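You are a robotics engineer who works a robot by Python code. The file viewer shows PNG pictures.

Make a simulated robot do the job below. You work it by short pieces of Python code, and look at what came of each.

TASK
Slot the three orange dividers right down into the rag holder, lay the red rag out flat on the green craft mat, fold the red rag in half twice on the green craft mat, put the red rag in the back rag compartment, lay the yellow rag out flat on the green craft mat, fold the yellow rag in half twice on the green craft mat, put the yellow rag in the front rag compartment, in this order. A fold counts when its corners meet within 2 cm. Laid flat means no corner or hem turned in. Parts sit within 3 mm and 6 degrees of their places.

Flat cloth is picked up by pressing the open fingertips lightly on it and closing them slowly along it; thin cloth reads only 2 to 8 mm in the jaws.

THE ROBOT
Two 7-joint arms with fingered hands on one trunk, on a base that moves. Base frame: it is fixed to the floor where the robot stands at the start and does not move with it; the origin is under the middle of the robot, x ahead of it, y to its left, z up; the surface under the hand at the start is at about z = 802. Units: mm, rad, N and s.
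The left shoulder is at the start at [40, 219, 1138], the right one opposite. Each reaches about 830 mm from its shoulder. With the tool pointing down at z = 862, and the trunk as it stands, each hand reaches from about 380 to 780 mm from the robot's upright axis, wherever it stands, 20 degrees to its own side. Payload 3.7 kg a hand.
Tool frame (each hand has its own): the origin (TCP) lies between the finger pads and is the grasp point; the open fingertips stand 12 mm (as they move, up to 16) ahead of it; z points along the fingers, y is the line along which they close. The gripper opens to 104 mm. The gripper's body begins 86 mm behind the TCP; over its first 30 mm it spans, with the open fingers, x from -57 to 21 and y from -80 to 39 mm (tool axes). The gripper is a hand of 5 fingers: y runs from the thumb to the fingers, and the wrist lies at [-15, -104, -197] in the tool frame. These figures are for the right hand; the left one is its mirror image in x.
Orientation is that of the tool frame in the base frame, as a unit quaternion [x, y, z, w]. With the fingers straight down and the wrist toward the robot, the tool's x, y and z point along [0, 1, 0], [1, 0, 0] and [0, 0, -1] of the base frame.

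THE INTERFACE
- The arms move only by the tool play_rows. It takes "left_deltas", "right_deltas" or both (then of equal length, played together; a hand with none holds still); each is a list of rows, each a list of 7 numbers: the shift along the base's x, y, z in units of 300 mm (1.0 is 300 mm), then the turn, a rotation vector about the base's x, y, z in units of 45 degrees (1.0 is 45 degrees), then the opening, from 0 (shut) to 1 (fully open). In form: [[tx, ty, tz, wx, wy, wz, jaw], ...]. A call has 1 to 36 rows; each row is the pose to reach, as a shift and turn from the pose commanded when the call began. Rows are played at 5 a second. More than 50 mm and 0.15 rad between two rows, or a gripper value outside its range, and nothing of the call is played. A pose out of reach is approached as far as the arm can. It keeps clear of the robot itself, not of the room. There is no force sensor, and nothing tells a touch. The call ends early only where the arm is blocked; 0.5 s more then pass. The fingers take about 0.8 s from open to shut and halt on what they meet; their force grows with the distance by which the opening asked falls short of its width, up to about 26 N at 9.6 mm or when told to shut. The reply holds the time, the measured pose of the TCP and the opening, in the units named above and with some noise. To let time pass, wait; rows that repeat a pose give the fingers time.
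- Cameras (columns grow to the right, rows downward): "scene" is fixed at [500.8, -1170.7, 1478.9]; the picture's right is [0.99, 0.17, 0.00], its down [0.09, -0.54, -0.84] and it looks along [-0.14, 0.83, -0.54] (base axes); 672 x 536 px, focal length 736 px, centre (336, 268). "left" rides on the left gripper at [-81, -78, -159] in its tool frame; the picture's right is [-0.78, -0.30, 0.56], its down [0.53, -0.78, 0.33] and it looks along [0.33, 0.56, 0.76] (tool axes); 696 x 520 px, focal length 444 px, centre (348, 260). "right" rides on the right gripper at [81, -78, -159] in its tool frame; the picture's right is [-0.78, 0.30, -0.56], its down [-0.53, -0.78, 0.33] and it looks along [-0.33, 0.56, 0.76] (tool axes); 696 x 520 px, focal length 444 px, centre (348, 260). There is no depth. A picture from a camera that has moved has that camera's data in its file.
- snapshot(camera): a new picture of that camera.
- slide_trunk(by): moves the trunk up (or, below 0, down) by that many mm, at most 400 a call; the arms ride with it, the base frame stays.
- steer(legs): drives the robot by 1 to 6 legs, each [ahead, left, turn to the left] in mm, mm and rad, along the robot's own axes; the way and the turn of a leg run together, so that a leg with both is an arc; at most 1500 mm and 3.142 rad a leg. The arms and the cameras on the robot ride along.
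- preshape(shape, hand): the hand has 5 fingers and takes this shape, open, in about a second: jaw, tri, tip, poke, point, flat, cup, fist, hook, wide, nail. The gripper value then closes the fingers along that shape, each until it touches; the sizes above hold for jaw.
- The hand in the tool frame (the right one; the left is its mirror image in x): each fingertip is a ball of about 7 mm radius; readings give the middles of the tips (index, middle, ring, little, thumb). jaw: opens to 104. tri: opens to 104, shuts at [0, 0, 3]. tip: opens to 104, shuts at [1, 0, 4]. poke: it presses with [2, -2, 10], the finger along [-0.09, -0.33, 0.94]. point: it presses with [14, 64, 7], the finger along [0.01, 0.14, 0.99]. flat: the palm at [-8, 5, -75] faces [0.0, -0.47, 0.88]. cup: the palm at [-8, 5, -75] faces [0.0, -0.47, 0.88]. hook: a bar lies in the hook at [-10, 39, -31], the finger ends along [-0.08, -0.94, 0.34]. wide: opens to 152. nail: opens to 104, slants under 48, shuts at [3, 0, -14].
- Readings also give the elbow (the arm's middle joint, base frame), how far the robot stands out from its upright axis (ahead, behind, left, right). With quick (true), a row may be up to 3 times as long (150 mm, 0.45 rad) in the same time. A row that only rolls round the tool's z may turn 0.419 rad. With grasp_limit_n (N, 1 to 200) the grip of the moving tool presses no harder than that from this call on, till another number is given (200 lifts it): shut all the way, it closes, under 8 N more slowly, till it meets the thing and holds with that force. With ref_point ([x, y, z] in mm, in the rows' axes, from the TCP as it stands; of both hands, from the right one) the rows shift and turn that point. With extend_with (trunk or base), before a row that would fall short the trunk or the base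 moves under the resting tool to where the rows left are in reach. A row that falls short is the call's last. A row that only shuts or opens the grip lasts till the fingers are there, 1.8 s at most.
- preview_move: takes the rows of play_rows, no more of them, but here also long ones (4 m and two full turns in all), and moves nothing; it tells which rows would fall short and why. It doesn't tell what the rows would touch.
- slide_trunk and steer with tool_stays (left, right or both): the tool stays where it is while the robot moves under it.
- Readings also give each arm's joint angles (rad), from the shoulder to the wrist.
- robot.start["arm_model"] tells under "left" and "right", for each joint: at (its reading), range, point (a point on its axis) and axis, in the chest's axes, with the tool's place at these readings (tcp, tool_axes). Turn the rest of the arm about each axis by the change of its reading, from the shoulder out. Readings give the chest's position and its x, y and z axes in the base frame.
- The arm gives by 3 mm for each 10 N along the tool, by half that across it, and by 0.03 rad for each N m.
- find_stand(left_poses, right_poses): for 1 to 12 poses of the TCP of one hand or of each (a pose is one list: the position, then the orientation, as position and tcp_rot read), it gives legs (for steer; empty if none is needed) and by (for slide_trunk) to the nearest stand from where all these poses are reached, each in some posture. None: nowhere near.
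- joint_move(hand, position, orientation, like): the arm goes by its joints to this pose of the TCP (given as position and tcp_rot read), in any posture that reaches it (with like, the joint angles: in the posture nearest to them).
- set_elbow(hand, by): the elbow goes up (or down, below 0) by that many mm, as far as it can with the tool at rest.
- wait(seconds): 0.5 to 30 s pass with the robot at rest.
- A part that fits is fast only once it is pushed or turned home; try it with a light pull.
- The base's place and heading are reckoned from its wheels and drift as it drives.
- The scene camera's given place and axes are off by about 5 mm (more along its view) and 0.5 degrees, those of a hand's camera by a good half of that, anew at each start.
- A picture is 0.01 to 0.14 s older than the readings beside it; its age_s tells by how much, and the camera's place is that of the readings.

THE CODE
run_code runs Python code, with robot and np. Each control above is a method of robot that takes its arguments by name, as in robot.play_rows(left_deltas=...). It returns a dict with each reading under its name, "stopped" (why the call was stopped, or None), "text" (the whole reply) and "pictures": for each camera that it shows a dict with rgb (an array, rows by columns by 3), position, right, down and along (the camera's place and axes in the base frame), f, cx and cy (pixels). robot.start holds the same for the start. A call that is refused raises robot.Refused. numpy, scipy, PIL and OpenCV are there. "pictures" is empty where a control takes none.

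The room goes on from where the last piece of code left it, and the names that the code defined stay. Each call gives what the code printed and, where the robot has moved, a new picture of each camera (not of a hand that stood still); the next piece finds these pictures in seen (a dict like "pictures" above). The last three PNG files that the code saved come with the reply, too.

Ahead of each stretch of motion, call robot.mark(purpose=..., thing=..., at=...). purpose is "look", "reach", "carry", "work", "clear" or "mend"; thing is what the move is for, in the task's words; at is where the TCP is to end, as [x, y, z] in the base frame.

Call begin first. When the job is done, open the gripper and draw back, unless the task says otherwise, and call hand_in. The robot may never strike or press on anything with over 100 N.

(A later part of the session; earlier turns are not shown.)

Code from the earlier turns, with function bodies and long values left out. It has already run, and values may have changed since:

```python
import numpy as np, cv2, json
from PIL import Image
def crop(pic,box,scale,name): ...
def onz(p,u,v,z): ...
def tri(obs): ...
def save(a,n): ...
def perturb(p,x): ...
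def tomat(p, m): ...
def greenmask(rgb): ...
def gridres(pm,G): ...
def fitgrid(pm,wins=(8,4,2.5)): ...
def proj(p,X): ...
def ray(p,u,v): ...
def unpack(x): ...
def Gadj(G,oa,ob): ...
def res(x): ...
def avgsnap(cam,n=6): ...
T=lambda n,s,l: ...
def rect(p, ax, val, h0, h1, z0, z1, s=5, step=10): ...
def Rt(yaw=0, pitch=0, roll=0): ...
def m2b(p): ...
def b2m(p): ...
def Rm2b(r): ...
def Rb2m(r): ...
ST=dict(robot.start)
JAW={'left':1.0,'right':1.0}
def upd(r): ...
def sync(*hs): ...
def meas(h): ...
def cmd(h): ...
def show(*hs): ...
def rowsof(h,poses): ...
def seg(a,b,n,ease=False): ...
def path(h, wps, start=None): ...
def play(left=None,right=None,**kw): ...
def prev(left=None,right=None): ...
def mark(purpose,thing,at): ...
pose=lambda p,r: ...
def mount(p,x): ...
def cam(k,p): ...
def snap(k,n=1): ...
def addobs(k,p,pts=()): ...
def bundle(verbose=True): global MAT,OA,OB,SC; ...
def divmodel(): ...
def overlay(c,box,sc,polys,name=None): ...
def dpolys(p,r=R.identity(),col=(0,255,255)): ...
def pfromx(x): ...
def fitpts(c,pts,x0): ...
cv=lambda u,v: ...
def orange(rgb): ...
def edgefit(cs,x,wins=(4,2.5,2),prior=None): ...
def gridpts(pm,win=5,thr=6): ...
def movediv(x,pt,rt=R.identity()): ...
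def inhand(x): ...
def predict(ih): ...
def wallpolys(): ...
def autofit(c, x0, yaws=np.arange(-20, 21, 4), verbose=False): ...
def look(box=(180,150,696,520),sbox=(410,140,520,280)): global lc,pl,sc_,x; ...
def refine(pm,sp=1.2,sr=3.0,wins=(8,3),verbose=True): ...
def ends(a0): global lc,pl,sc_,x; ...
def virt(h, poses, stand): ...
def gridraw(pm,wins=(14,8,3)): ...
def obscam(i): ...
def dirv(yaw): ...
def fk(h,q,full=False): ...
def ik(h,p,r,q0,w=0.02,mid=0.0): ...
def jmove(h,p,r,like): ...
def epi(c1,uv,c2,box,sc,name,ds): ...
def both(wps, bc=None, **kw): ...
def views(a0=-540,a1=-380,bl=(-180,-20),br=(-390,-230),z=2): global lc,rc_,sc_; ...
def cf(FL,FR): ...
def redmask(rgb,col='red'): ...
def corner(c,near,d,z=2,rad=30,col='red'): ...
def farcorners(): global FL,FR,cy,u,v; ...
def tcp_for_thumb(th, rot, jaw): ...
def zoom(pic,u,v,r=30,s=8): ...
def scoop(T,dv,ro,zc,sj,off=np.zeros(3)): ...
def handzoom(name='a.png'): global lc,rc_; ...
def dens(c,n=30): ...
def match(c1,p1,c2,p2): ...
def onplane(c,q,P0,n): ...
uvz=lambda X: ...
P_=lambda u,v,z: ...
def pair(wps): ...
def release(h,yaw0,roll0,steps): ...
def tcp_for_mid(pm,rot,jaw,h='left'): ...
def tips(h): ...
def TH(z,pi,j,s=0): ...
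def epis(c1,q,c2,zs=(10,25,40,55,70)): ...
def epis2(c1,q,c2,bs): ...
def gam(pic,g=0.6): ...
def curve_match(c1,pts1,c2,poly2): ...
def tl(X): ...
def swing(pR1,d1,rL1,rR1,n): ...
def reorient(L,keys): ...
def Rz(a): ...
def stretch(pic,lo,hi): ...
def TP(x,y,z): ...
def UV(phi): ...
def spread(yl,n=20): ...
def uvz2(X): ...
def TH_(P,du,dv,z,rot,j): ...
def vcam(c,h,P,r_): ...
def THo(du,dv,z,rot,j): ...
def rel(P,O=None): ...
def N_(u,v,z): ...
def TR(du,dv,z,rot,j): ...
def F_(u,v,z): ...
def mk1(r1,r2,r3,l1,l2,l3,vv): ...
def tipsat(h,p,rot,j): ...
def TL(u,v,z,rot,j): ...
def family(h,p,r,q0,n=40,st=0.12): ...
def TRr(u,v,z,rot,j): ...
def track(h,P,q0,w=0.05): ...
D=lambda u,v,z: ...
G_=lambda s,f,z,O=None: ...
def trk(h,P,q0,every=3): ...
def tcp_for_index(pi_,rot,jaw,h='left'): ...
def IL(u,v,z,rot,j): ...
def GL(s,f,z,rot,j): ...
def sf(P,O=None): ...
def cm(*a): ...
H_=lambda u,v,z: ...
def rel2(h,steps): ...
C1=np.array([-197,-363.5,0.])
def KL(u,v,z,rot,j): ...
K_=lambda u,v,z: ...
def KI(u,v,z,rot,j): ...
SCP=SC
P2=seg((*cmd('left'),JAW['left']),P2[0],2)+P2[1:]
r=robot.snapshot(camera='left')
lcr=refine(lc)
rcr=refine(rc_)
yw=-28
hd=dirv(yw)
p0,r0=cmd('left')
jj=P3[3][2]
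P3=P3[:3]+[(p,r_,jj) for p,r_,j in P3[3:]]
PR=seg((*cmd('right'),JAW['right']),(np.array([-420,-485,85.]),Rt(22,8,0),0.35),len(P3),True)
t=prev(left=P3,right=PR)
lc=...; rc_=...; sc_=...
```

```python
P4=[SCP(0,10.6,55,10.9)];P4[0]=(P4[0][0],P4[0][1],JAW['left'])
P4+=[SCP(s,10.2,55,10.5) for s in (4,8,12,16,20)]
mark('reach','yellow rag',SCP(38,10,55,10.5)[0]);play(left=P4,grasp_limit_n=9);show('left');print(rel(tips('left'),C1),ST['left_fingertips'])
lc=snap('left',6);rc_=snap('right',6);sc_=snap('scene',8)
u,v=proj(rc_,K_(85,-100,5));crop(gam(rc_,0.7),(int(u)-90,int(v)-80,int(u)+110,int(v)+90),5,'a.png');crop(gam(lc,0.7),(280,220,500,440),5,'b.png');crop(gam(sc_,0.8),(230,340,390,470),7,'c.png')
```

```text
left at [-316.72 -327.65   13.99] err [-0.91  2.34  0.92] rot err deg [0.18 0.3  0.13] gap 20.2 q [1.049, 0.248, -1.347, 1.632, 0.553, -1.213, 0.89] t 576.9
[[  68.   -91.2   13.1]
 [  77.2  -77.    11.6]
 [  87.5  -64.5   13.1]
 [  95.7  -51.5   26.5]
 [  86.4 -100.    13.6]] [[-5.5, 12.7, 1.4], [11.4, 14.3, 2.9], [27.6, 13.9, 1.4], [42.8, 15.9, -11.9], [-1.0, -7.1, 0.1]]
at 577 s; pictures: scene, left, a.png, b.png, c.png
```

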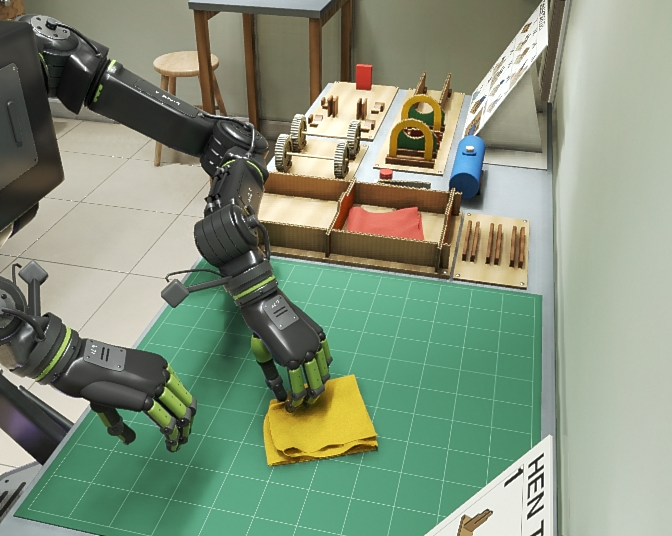

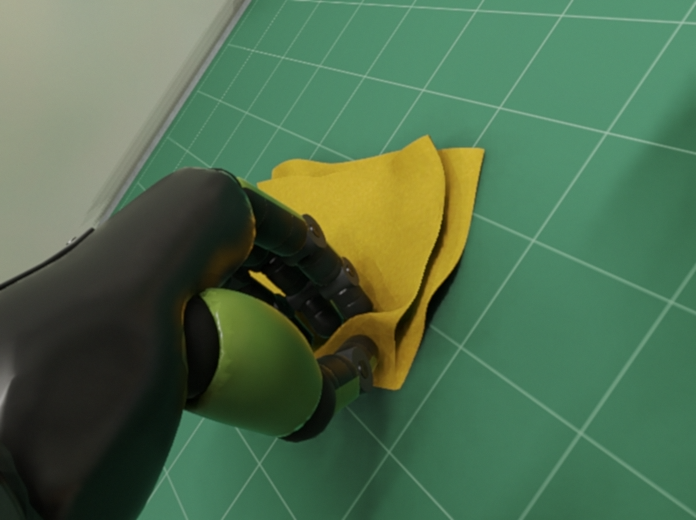

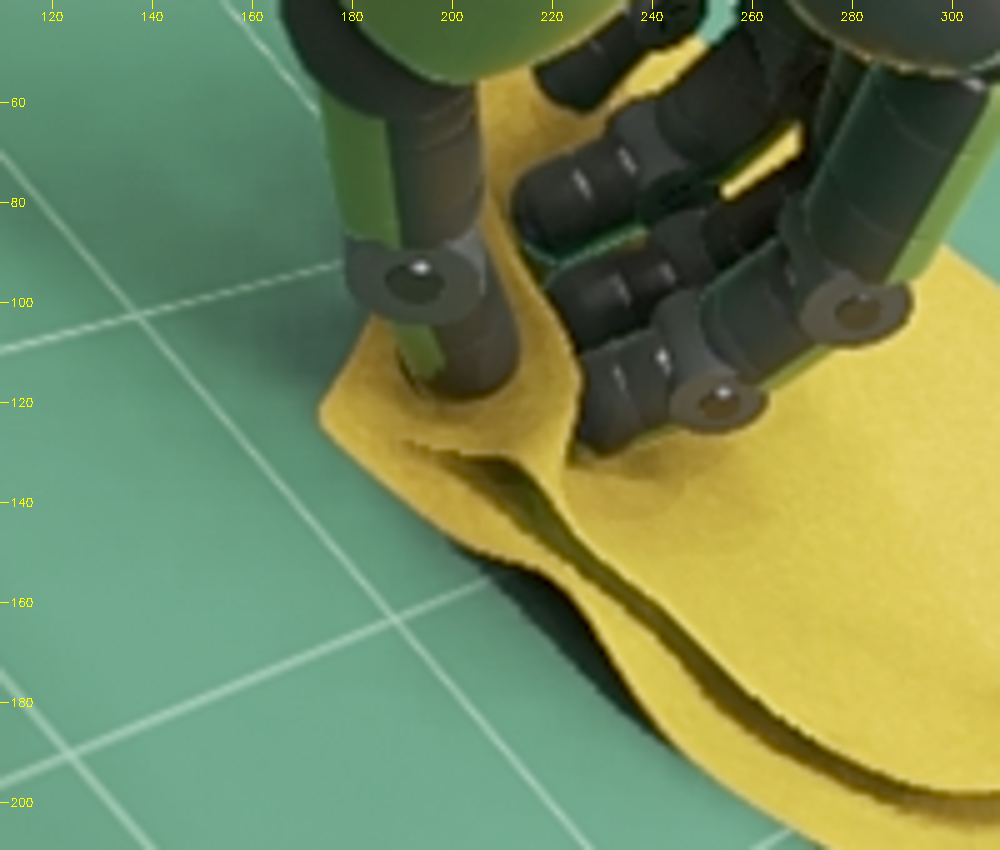

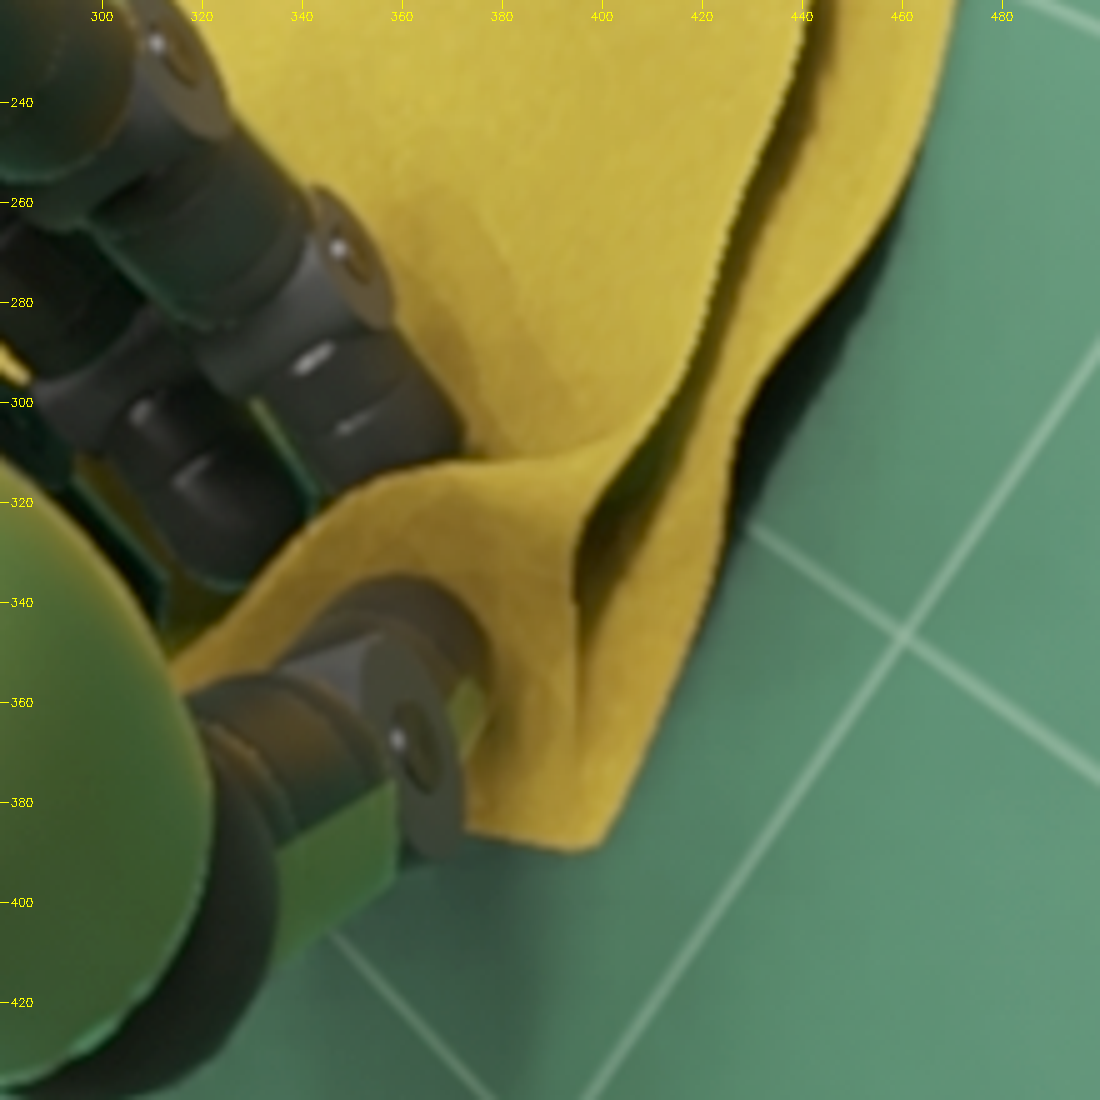

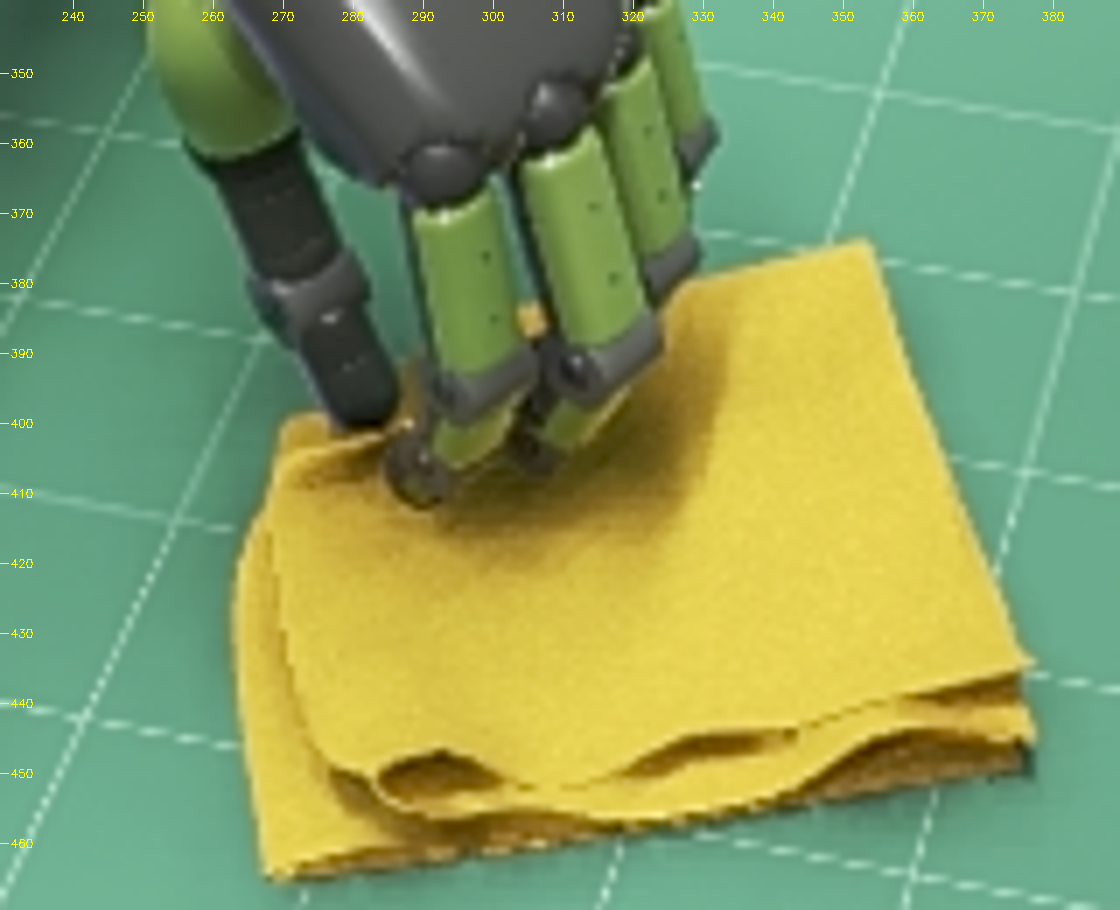

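```python
P5=[SCP(s,10,si,10.3) for s,si in ((25,54),(30,53),(35,52),(37,52))]
P5[-1]=(P5[-1][0],P5[-1][1],0);P5+=[P5[-1]]
play(left=P5,grasp_limit_n=9);show('left');print(rel(tips('left'),C1),ST['left_fingertips'])
rcA=snap('right',6);lcA=snap('left',6)
pe,re_=cmd('left')
P6=path('left',[(pe+[0,0,18],Rt(yw,8,0),0,5)])
mark('carry','yellow rag',[-480,175,40]);play(left=P6);show('left');print(rel(tips('left'),C1),ST['left_fingertips'])
lc=snap('left',6);rc_=snap('right',6);sc_=snap('scene',8)
u,v=proj(rc_,K_(70,-90,10));bx=(int(u)-80,int(v)-70,int(u)+110,int(v)+110)
crop(gam(rcA,0.7),bx,3.6,'a.png');crop(gam(rc_,0.7),bx,3.6,'b.png');save(np.hstack([np.array(Image.open('a.png')),np.array(Image.open('b.png'))]),'a.png')
crop(gam(lc,0.7),(280,220,500,440),5,'b.png');crop(gam(sc_,0.8),(230,340,390,470),7,'c.png')
```

```text
left at [-311.8  -331.7    12.69] err [-2.03  1.5  -0.19] rot err deg [ 0.38  0.4  -0.07] gap 9.5 q [1.031, 0.253, -1.351, 1.637, 0.489, -1.175, 0.911] t 578.3
[[ 64.3 -90.3  11. ]
 [ 73.9 -77.1  10.9]
 [ 85.8 -65.9  12.5]
 [ 95.4 -54.1  26.1]
 [ 79.  -94.   12.8]] [[-5.7, 9.9, 2.6], [10.5, 10.4, 2.8], [26.7, 8.0, 1.0], [42.0, 8.9, -12.5], [0.3, -3.8, -0.5]]
left at [-311.94 -332.61   31.39] err [-2.16  0.59  0.51] rot err deg [ 0.26  0.26 -0.11] gap 9.5 q [1.038, 0.269, -1.335, 1.691, 0.464, -1.192, 0.927] t 579.6
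[[ 63.5 -90.7  30.1]
 [ 73.  -77.6  30. ]
 [ 86.2 -67.   31.4]
 [ 95.  -54.9  45. ]
 [ 77.4 -96.   30.3]] [[-5.7, 9.9, 2.6], [10.5, 10.4, 2.8], [27.0, 6.7, 0.9], [42.0, 8.9, -12.5], [-1.3, -4.3, 0.5]]
at 580 s; pictures: scene, left, a.png, b.png, c.png
```

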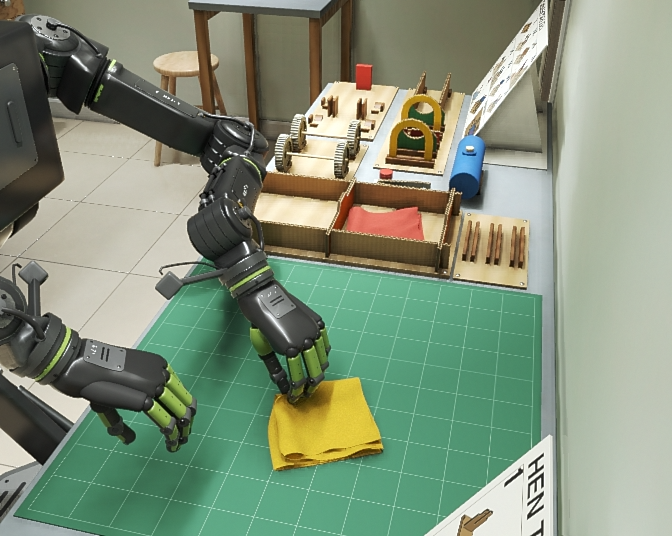

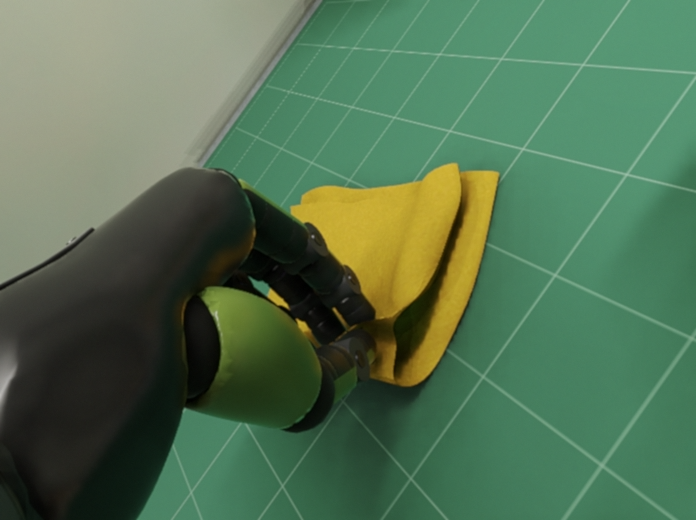

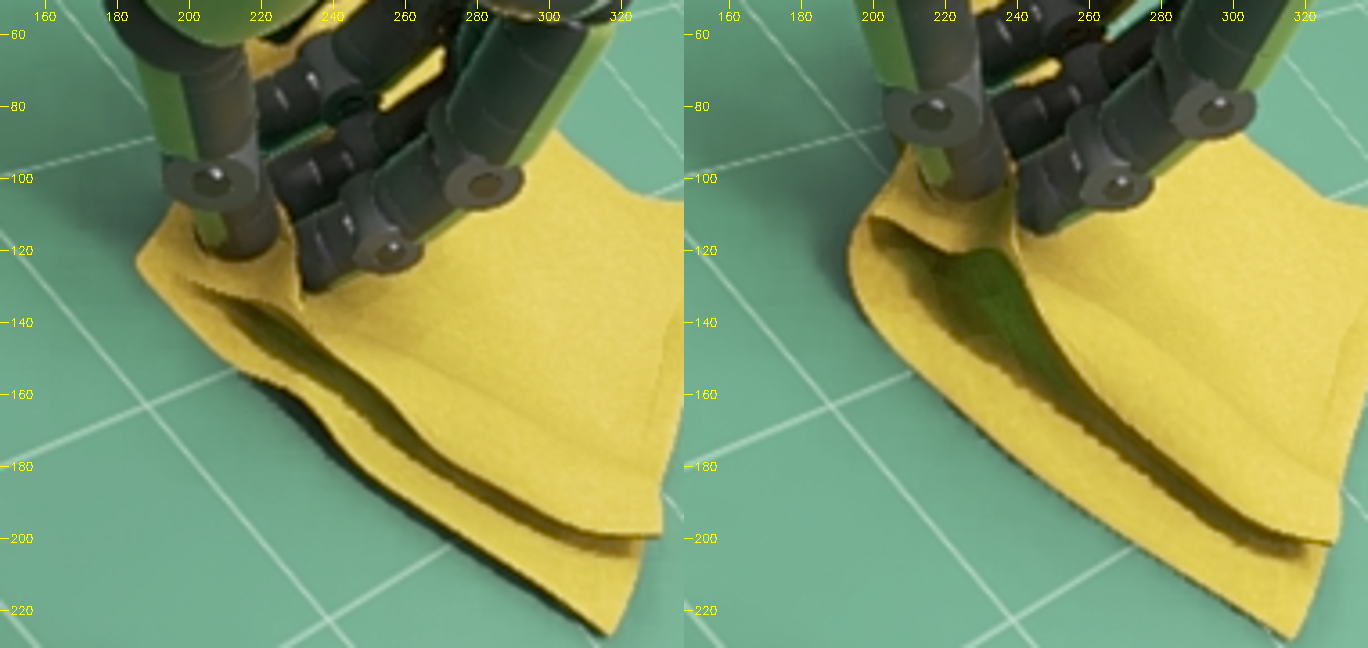

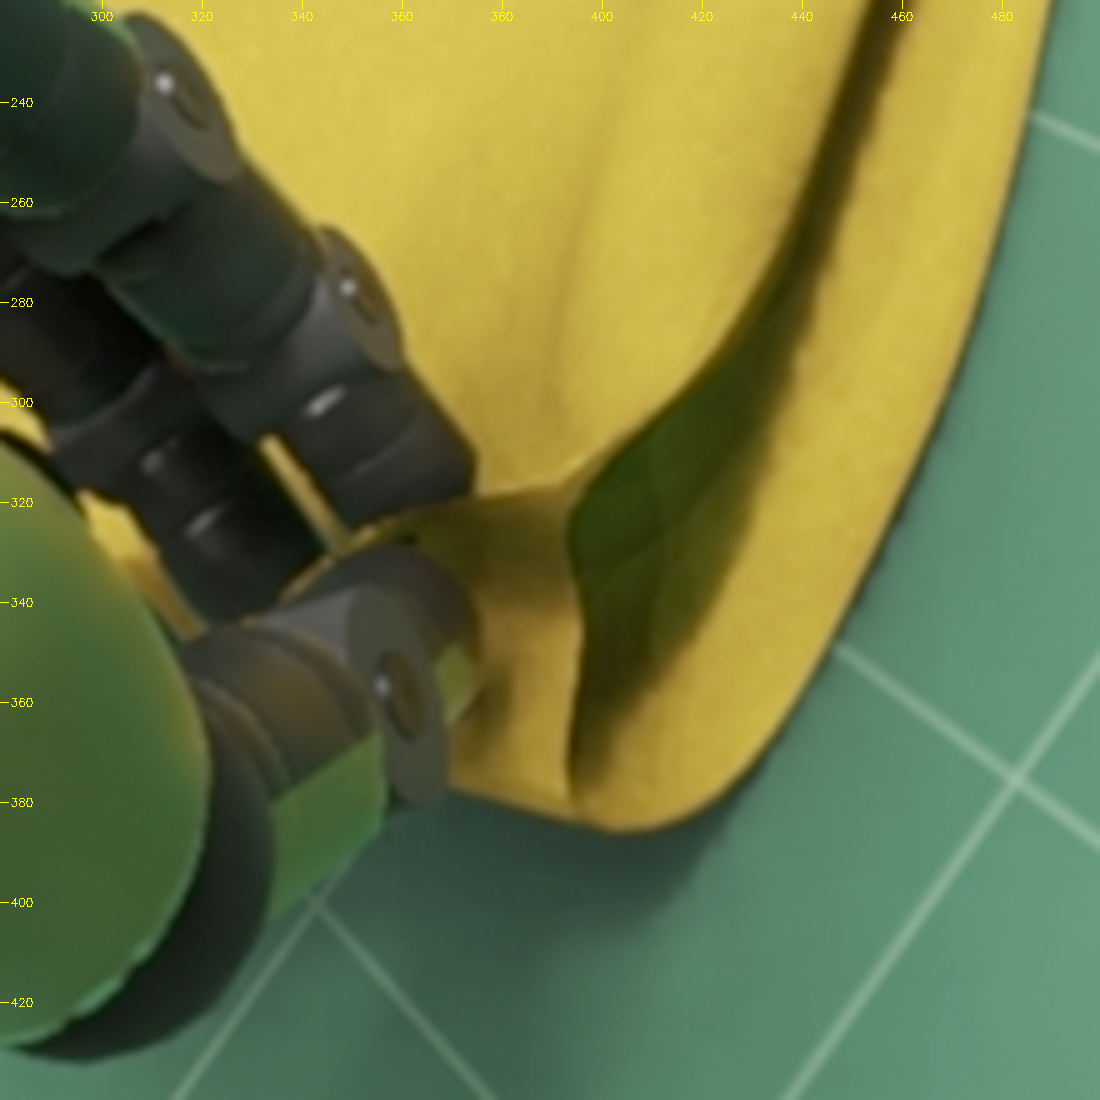

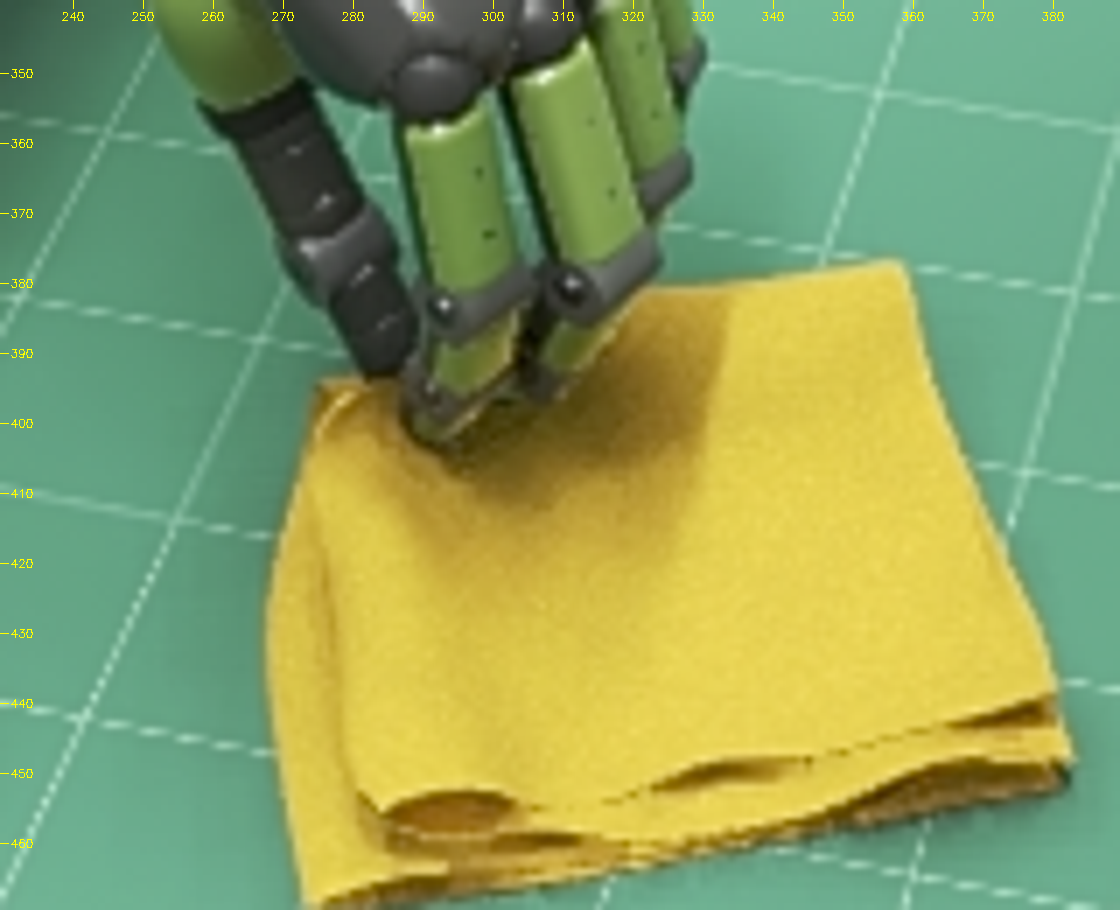

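```python
P7=path('left',[(SCP(37,11.3,52,11.3)[0],SCP(37,11.3,52,11.3)[1],0,6)])
P7+=[SCP(s,11.2,si,11.2) for s,si in ((32,53),(26,54),(20,55),(14,55),(8,55),(2,55),(-3,55))]
mark('mend','yellow rag',P7[-1][0]);play(left=P7);show('left');print(rel(tips('left'),C1),ST['left_fingertips'])
lc=snap('left',6);rc_=snap('right',6);sc_=snap('scene',8)
u,v=proj(rc_,K_(70,-90,10));bx=(int(u)-100,int(v)-110,int(u)+130,int(v)+110)
crop(gam(rc_,0.7),bx,4.5,'a.png');crop(gam(lc,0.7),(240,130,520,440),3.5,'b.png');crop(gam(sc_,0.8),(235,345,395,475),7,'c.png')
```

```text
left at [-327.14 -323.61   13.79] err [-1.24  1.02 -0.12] rot err deg [ 0.04  0.16 -0.13] gap 42.0 q [1.051, 0.267, -1.354, 1.674, 0.567, -1.241, 0.904] t 582.0
[[  63.3  -90.4   10.3]
 [  74.1  -76.8    9.6]
 [  83.1  -64.4   14.2]
 [  91.   -50.1   26. ]
 [ 111.8 -120.6   10.6]] [[-6.3, 28.1, 4.0], [11.1, 27.8, 4.7], [26.4, 28.5, 0.1], [42.5, 31.2, -11.7], [-0.4, -28.8, 2.7]]
at 582 s; pictures: scene, left, a.png, b.png, c.png
```

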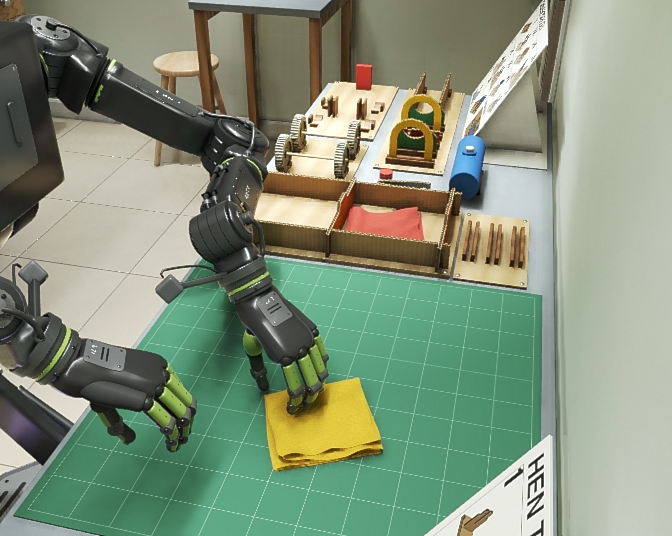

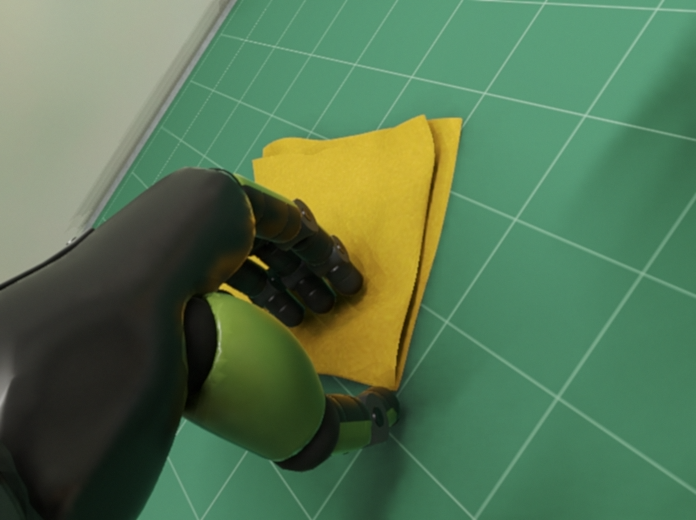

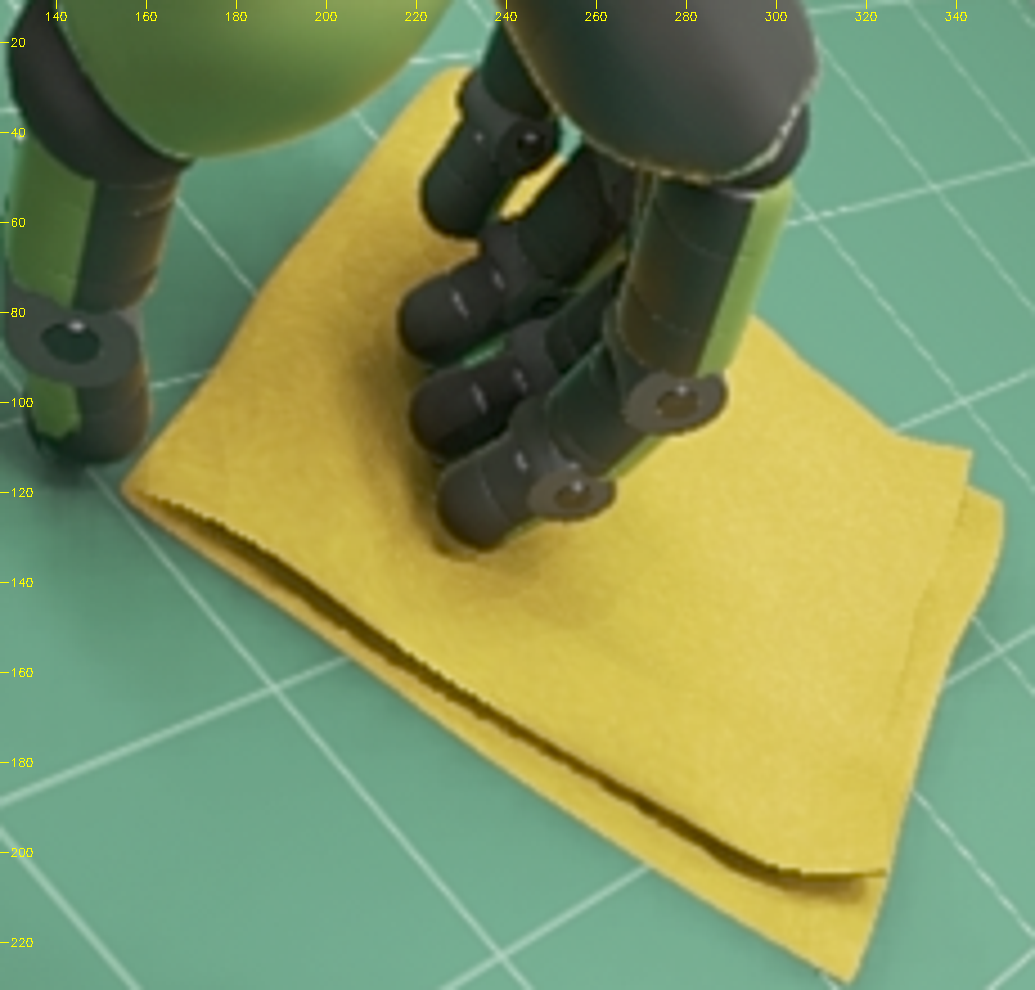

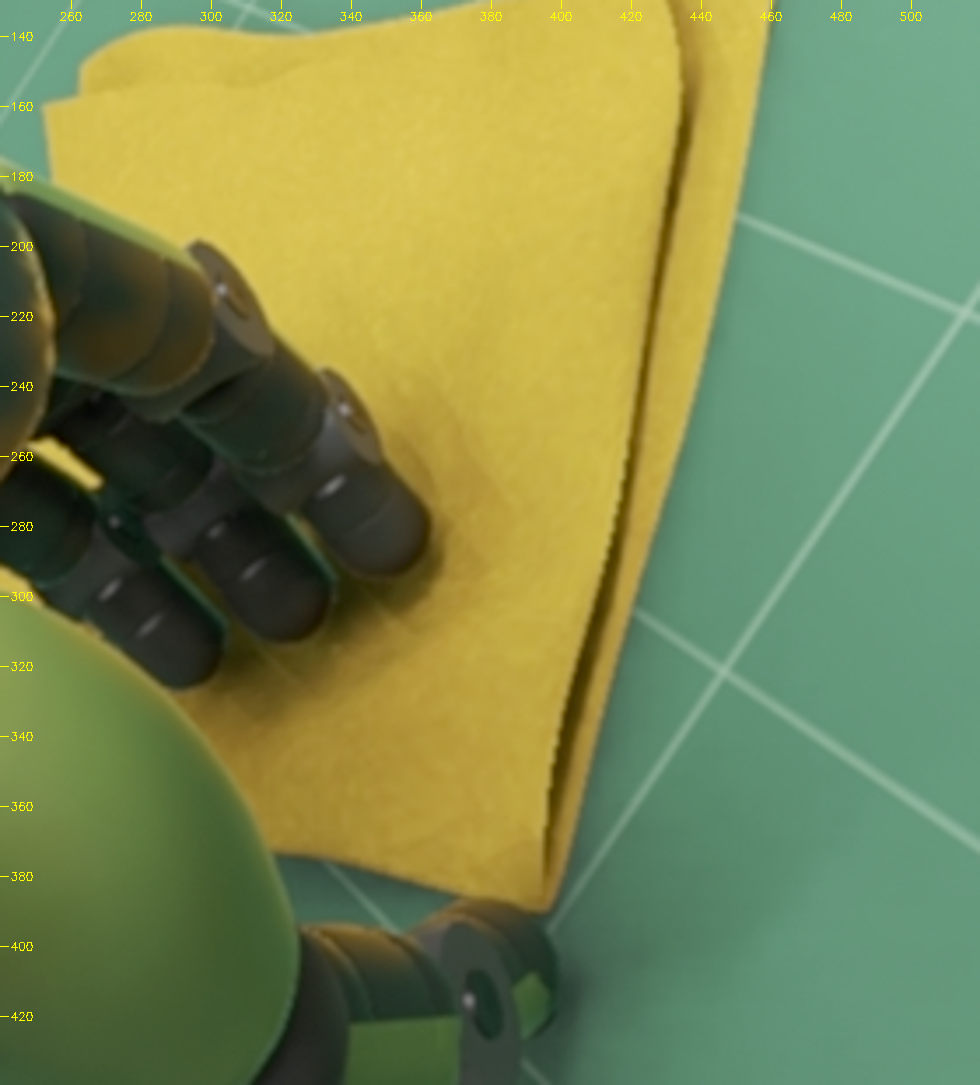

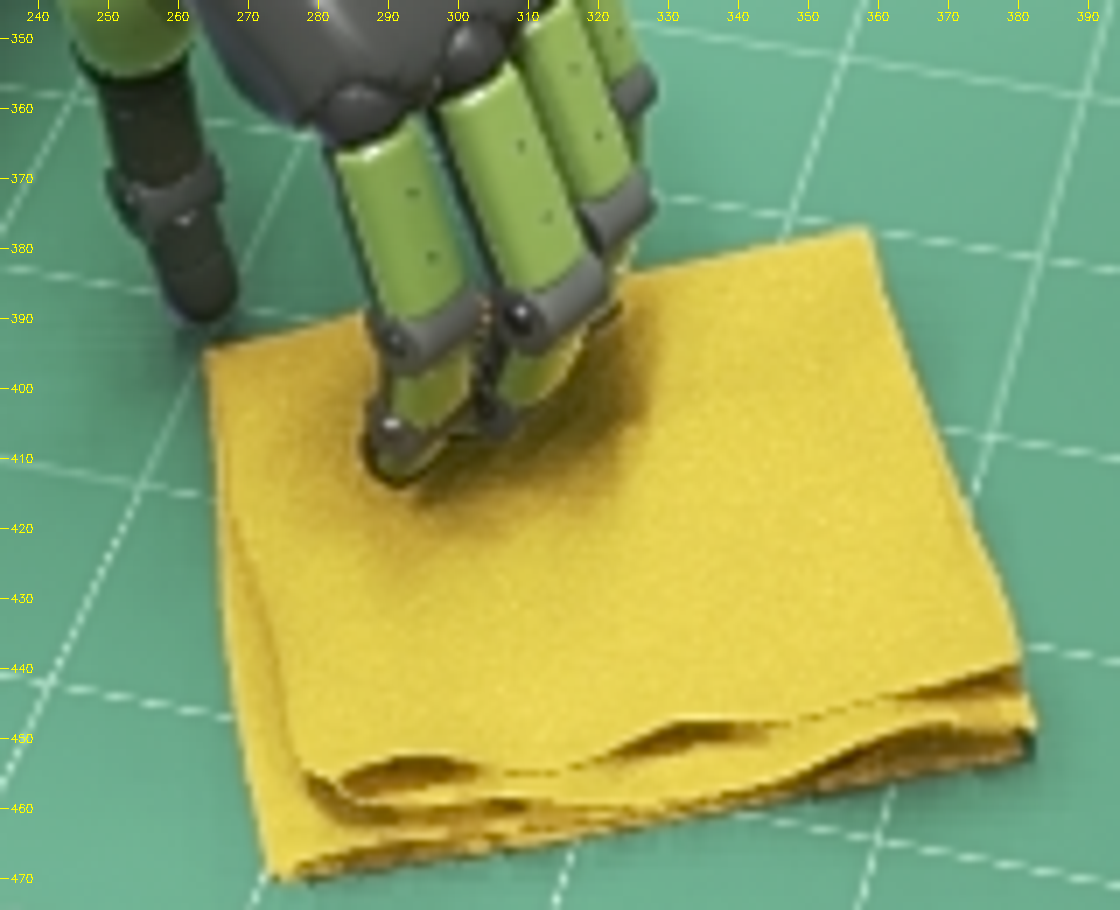

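```python
lcr=refine(lc);rcr=refine(rc_)
def rt(n,obs):
    X,e=tri(obs);print(n,rel(X,C1),e);return X
nf=rt('near fold',[(rcr,155,119),(lcr,397,389),(sc_,264,395)])
ff=rt('far fold',[(rcr,228,26),(sc_,358,377.5)])
c4=rt('c4',[(rcr,343.3,110.7),(lcr,252.3,159.5),(sc_,379.7,439)])
c3=rt('c3',[(rcr,350,122),(lcr,263,149),(sc_,382.7,448.5)])
c1=np.r_[onz(sc_,381.3,452.3,1.2)[:2],1.2];print('c1',rel(c1,C1),np.linalg.norm(c4-c1))
nt=rt('near top',[(rcr,324,204.5),(lcr,424,114),(sc_,283,457.5)])
nb=rt('near bot',[(rcr,317,228.5),(lcr,461,117.5),(sc_,273.5,470.5)])
H,e=cm(rcr,[(155,119),(165,106),(176,93),(183,79),(192,67),(201,56),(211,43),(220,31),(226,26)],sc_,[(264,395),(275,392.5),(287,389),(305,386.5),(325,383.5),(340,380),(352,377.5),(358,377.3)]);print(rel(H,C1),e)
crop(gam(rc_,0.7),(170,10,270,100),10,'a.png');crop(gam(sc_,0.8),(315,360,395,465),10,'b.png')
```

```text
refine n 175 med 0.06 [-0.03  0.82  1.22  0.96  0.11  1.37]
refine n 262 med 0.07 [ 1.81 -1.63 -0.23  0.09 -0.54 -0.85]
near fold [ 105.1 -119.4    1.8] [0.4, 0.5, 0.2]
far fold [108.2   8.9   9.9] [0.0, 0.0]
c4 [-8.6 11.5 13. ] [0.4, 0.2, 0.7]
c3 [-19.9  12.6   7.5] [0.3, 0.3, 0.1]
c1 [-20.   11.    1.2] 16.414974439290628
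near top [ -19.8 -109.    15. ] [0.3, 0.3, 0.1]
near bot [ -25.5 -121.2    1.6] [0.3, 0.1, 0.2]
[[ 105.4 -118.7    1.5]
 [ 105.7 -104.9    3.2]
 [ 105.3  -91.6    6.5]
 [ 107.9  -73.8    5.2]
 [ 108.9  -56.     4.8]
 [ 109.3  -39.1    5.1]
 [ 109.7  -20.5    7.1]
 [ 110.3   -2.3    8.8]
 [ 109.4    8.     9.3]] ['0.2', '0.0', '0.0', '0.2', '0.0', '0.0', '0.0', '0.0', '0.0']
at 582 s; pictures: a.png, b.png
```

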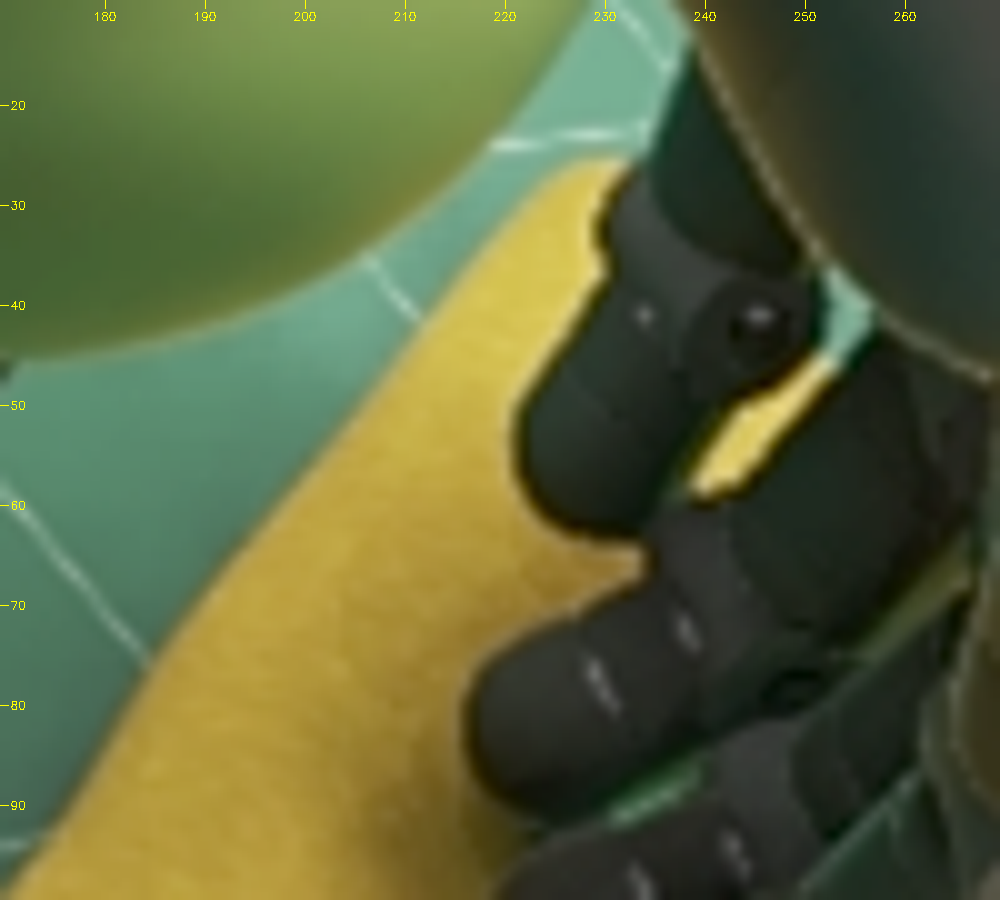

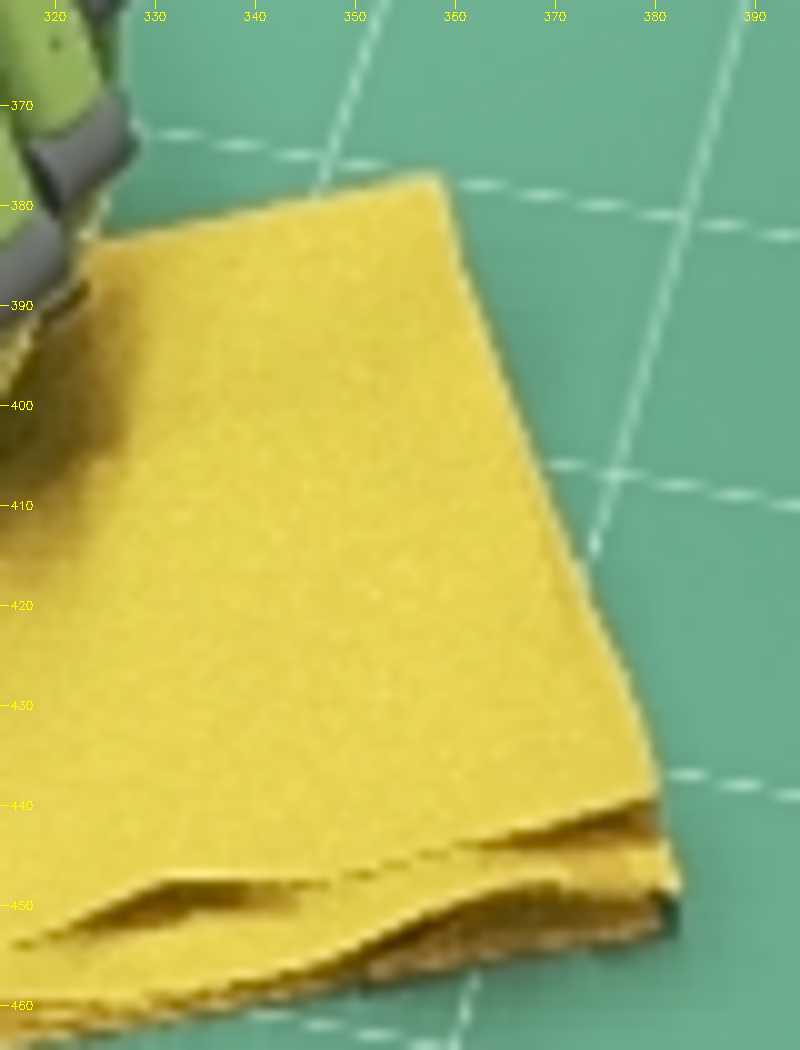

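```python
p0,r0=cmd('left')
yw=-66;hd=dirv(yw);E=K_(102,-56,0)
A_=SCP(0,26,80,27);jj=A_[2]
P8=[(p0+[0,0,5],r0,JAW['left']),(p0+[0,0,14],r0,JAW['left'])]
P8+=seg(P8[-1],A_,7,True)
P8+=[(p,r_,jj) for p,r_,j in (SCP(0,19,80,19.5),SCP(0,14,80,14.3),SCP(0,11.5,80,11.8))]
t=prev(left=P8);print(t[:60],jj);q=trk('left',P8,ST['left_joint angles'],4)
pe=SCP(62,10.3,78,10.3)[0]
W=[(pe+[0,0,25],Rt(yw,4,0),0,10),(pe+[0,0,90],Rt(-62,4,0),0,22),(np.array([-300,-150,140]),Rt(-40,4,0),0,40),(np.array([-375,90,140]),Rt(-8,4,0),0,40),(np.array([-385,138,100]),Rt(0,4,0),0,25),(np.array([-427,138,18]),Rt(0,2,0),0,20),(np.array([-460,138,18]),Rt(0,1,0),0.6,20)]
PC=path('left',W,P8[-1]);print(len(PC));print(prev(left=(P8+PC)[1::2]+[PC[-1]])[:300]);trk('left',PC,q,3)
if t.startswith('every'):
    mark('reach','yellow rag',P8[-1][0]);play(left=P8,grasp_limit_n=9);show('left');print(rel(tips('left'),C1),ST['left_fingertips'])
    lc=snap('left',6);rc_=snap('right',6);sc_=snap('scene',8)
    u,v=proj(rc_,K_(50,-60,10));bx=(int(u)-120,max(0,int(v)-110),int(u)+110,int(v)+130)
    crop(gam(rc_,0.7),bx,4.5,'a.png');crop(gam(lc,0.7),(220,130,560,480),3,'b.png');crop(gam(sc_,0.8),(245,345,405,480),7,'c.png')
```

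```text
every row is in reach
left fingertips at the last pose, as n 0.6250600938065235
   0 [ 1.06  0.25 -1.35  1.66  0.57 -1.24  0.9 ] 0.0 [-501.   19.  191.]
   4 [ 1.12  0.28 -1.34  1.54  0.82 -1.05  0.52] 0.0 [-493.   26.  208.]
   8 [ 1.16  0.21 -1.28  1.24  1.27 -0.95 -0.23] 0.0 [-485.    6.  219.]
   11 [ 1.14  0.2  -1.29  1.21  1.26 -0.94 -0.25] 0.0 [-487.    2.  214.]
30
every row is in reach
left fingertips at the last pose, as now bent (base frame): [[245.0, -12.0, 818.0], [246.0, 5.0, 818.0], [248.0, 21.0, 822.0], [251.0, 36.0, 834.0], [188.0, -2.0, 818.0]]
   0 [ 1.15  0.18 -1.28  1.19  1.27 -0.93 -0.25] 0.0 [-485.   -2.  216.]
   3 [ 1.17  0.14 -1.26  1.14  1.28 -0.92 -0.26] 0.0 [-481.  -18.  222.]
   6 [ 1.27  0.16 -1.24  1.24  1.25 -1.02 -0.08] 0.0 [-471.  -10.  253.]
   9 [ 1.24  0.48 -1.2   1.63  1.15 -1.08  0.2 ] 0.0 [-498.   89.  253.]
   12 [ 1.21  0.78 -1.14  1.87  1.15 -1.13  0.34] 0.0 [-548.  170.  264.]
   15 [ 1.14  1.1  -1.08  2.06  1.12 -1.1   0.5 ] 0.0 [-624.  234.  281.]
   18 [ 1.07  1.42 -1.07  2.14  1.14 -1.    0.59] 0.0 [-711.  271.  317.]
   21 [ 1.    1.59 -1.13  2.12  1.07 -0.85  0.7 ] 0.0 [-756.  278.  339.]
   24 [ 0.91  1.63 -1.23  2.13  0.91 -0.72  0.83] 0.0 [-768.  279.  344.]
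   27 [ 0.83  1.63 -1.34  2.13  0.69 -0.62  1.  ] 0.0 [-769.  279.  342.]
   29 [ 0.82  1.72 -1.39  2.21  0.63 -0.59  1.06] 0.0 [-789.  278.  360.]
left at [-274.6  -331.76   13.99] err [-2.6  -0.91 -0.37] rot err deg [0.09 0.21 0.15] gap 64.8 q [1.159, 0.215, -1.328, 1.227, 1.281, -0.915, -0.222] t 584.7
[[ 20.  -64.3  10.7]
 [ 21.9 -46.4  11.1]
 [ 20.7 -29.3  14.6]
 [ 18.8 -16.   27.1]
 [100.7 -58.3  10.2]] [[-6.4, 40.5, 3.9], [11.5, 38.7, 3.5], [28.6, 39.9, -0.1], [41.8, 42.0, -12.6], [-0.2, -40.2, 3.2]]
at 585 s; pictures: scene, left, a.png, b.png, c.png
```

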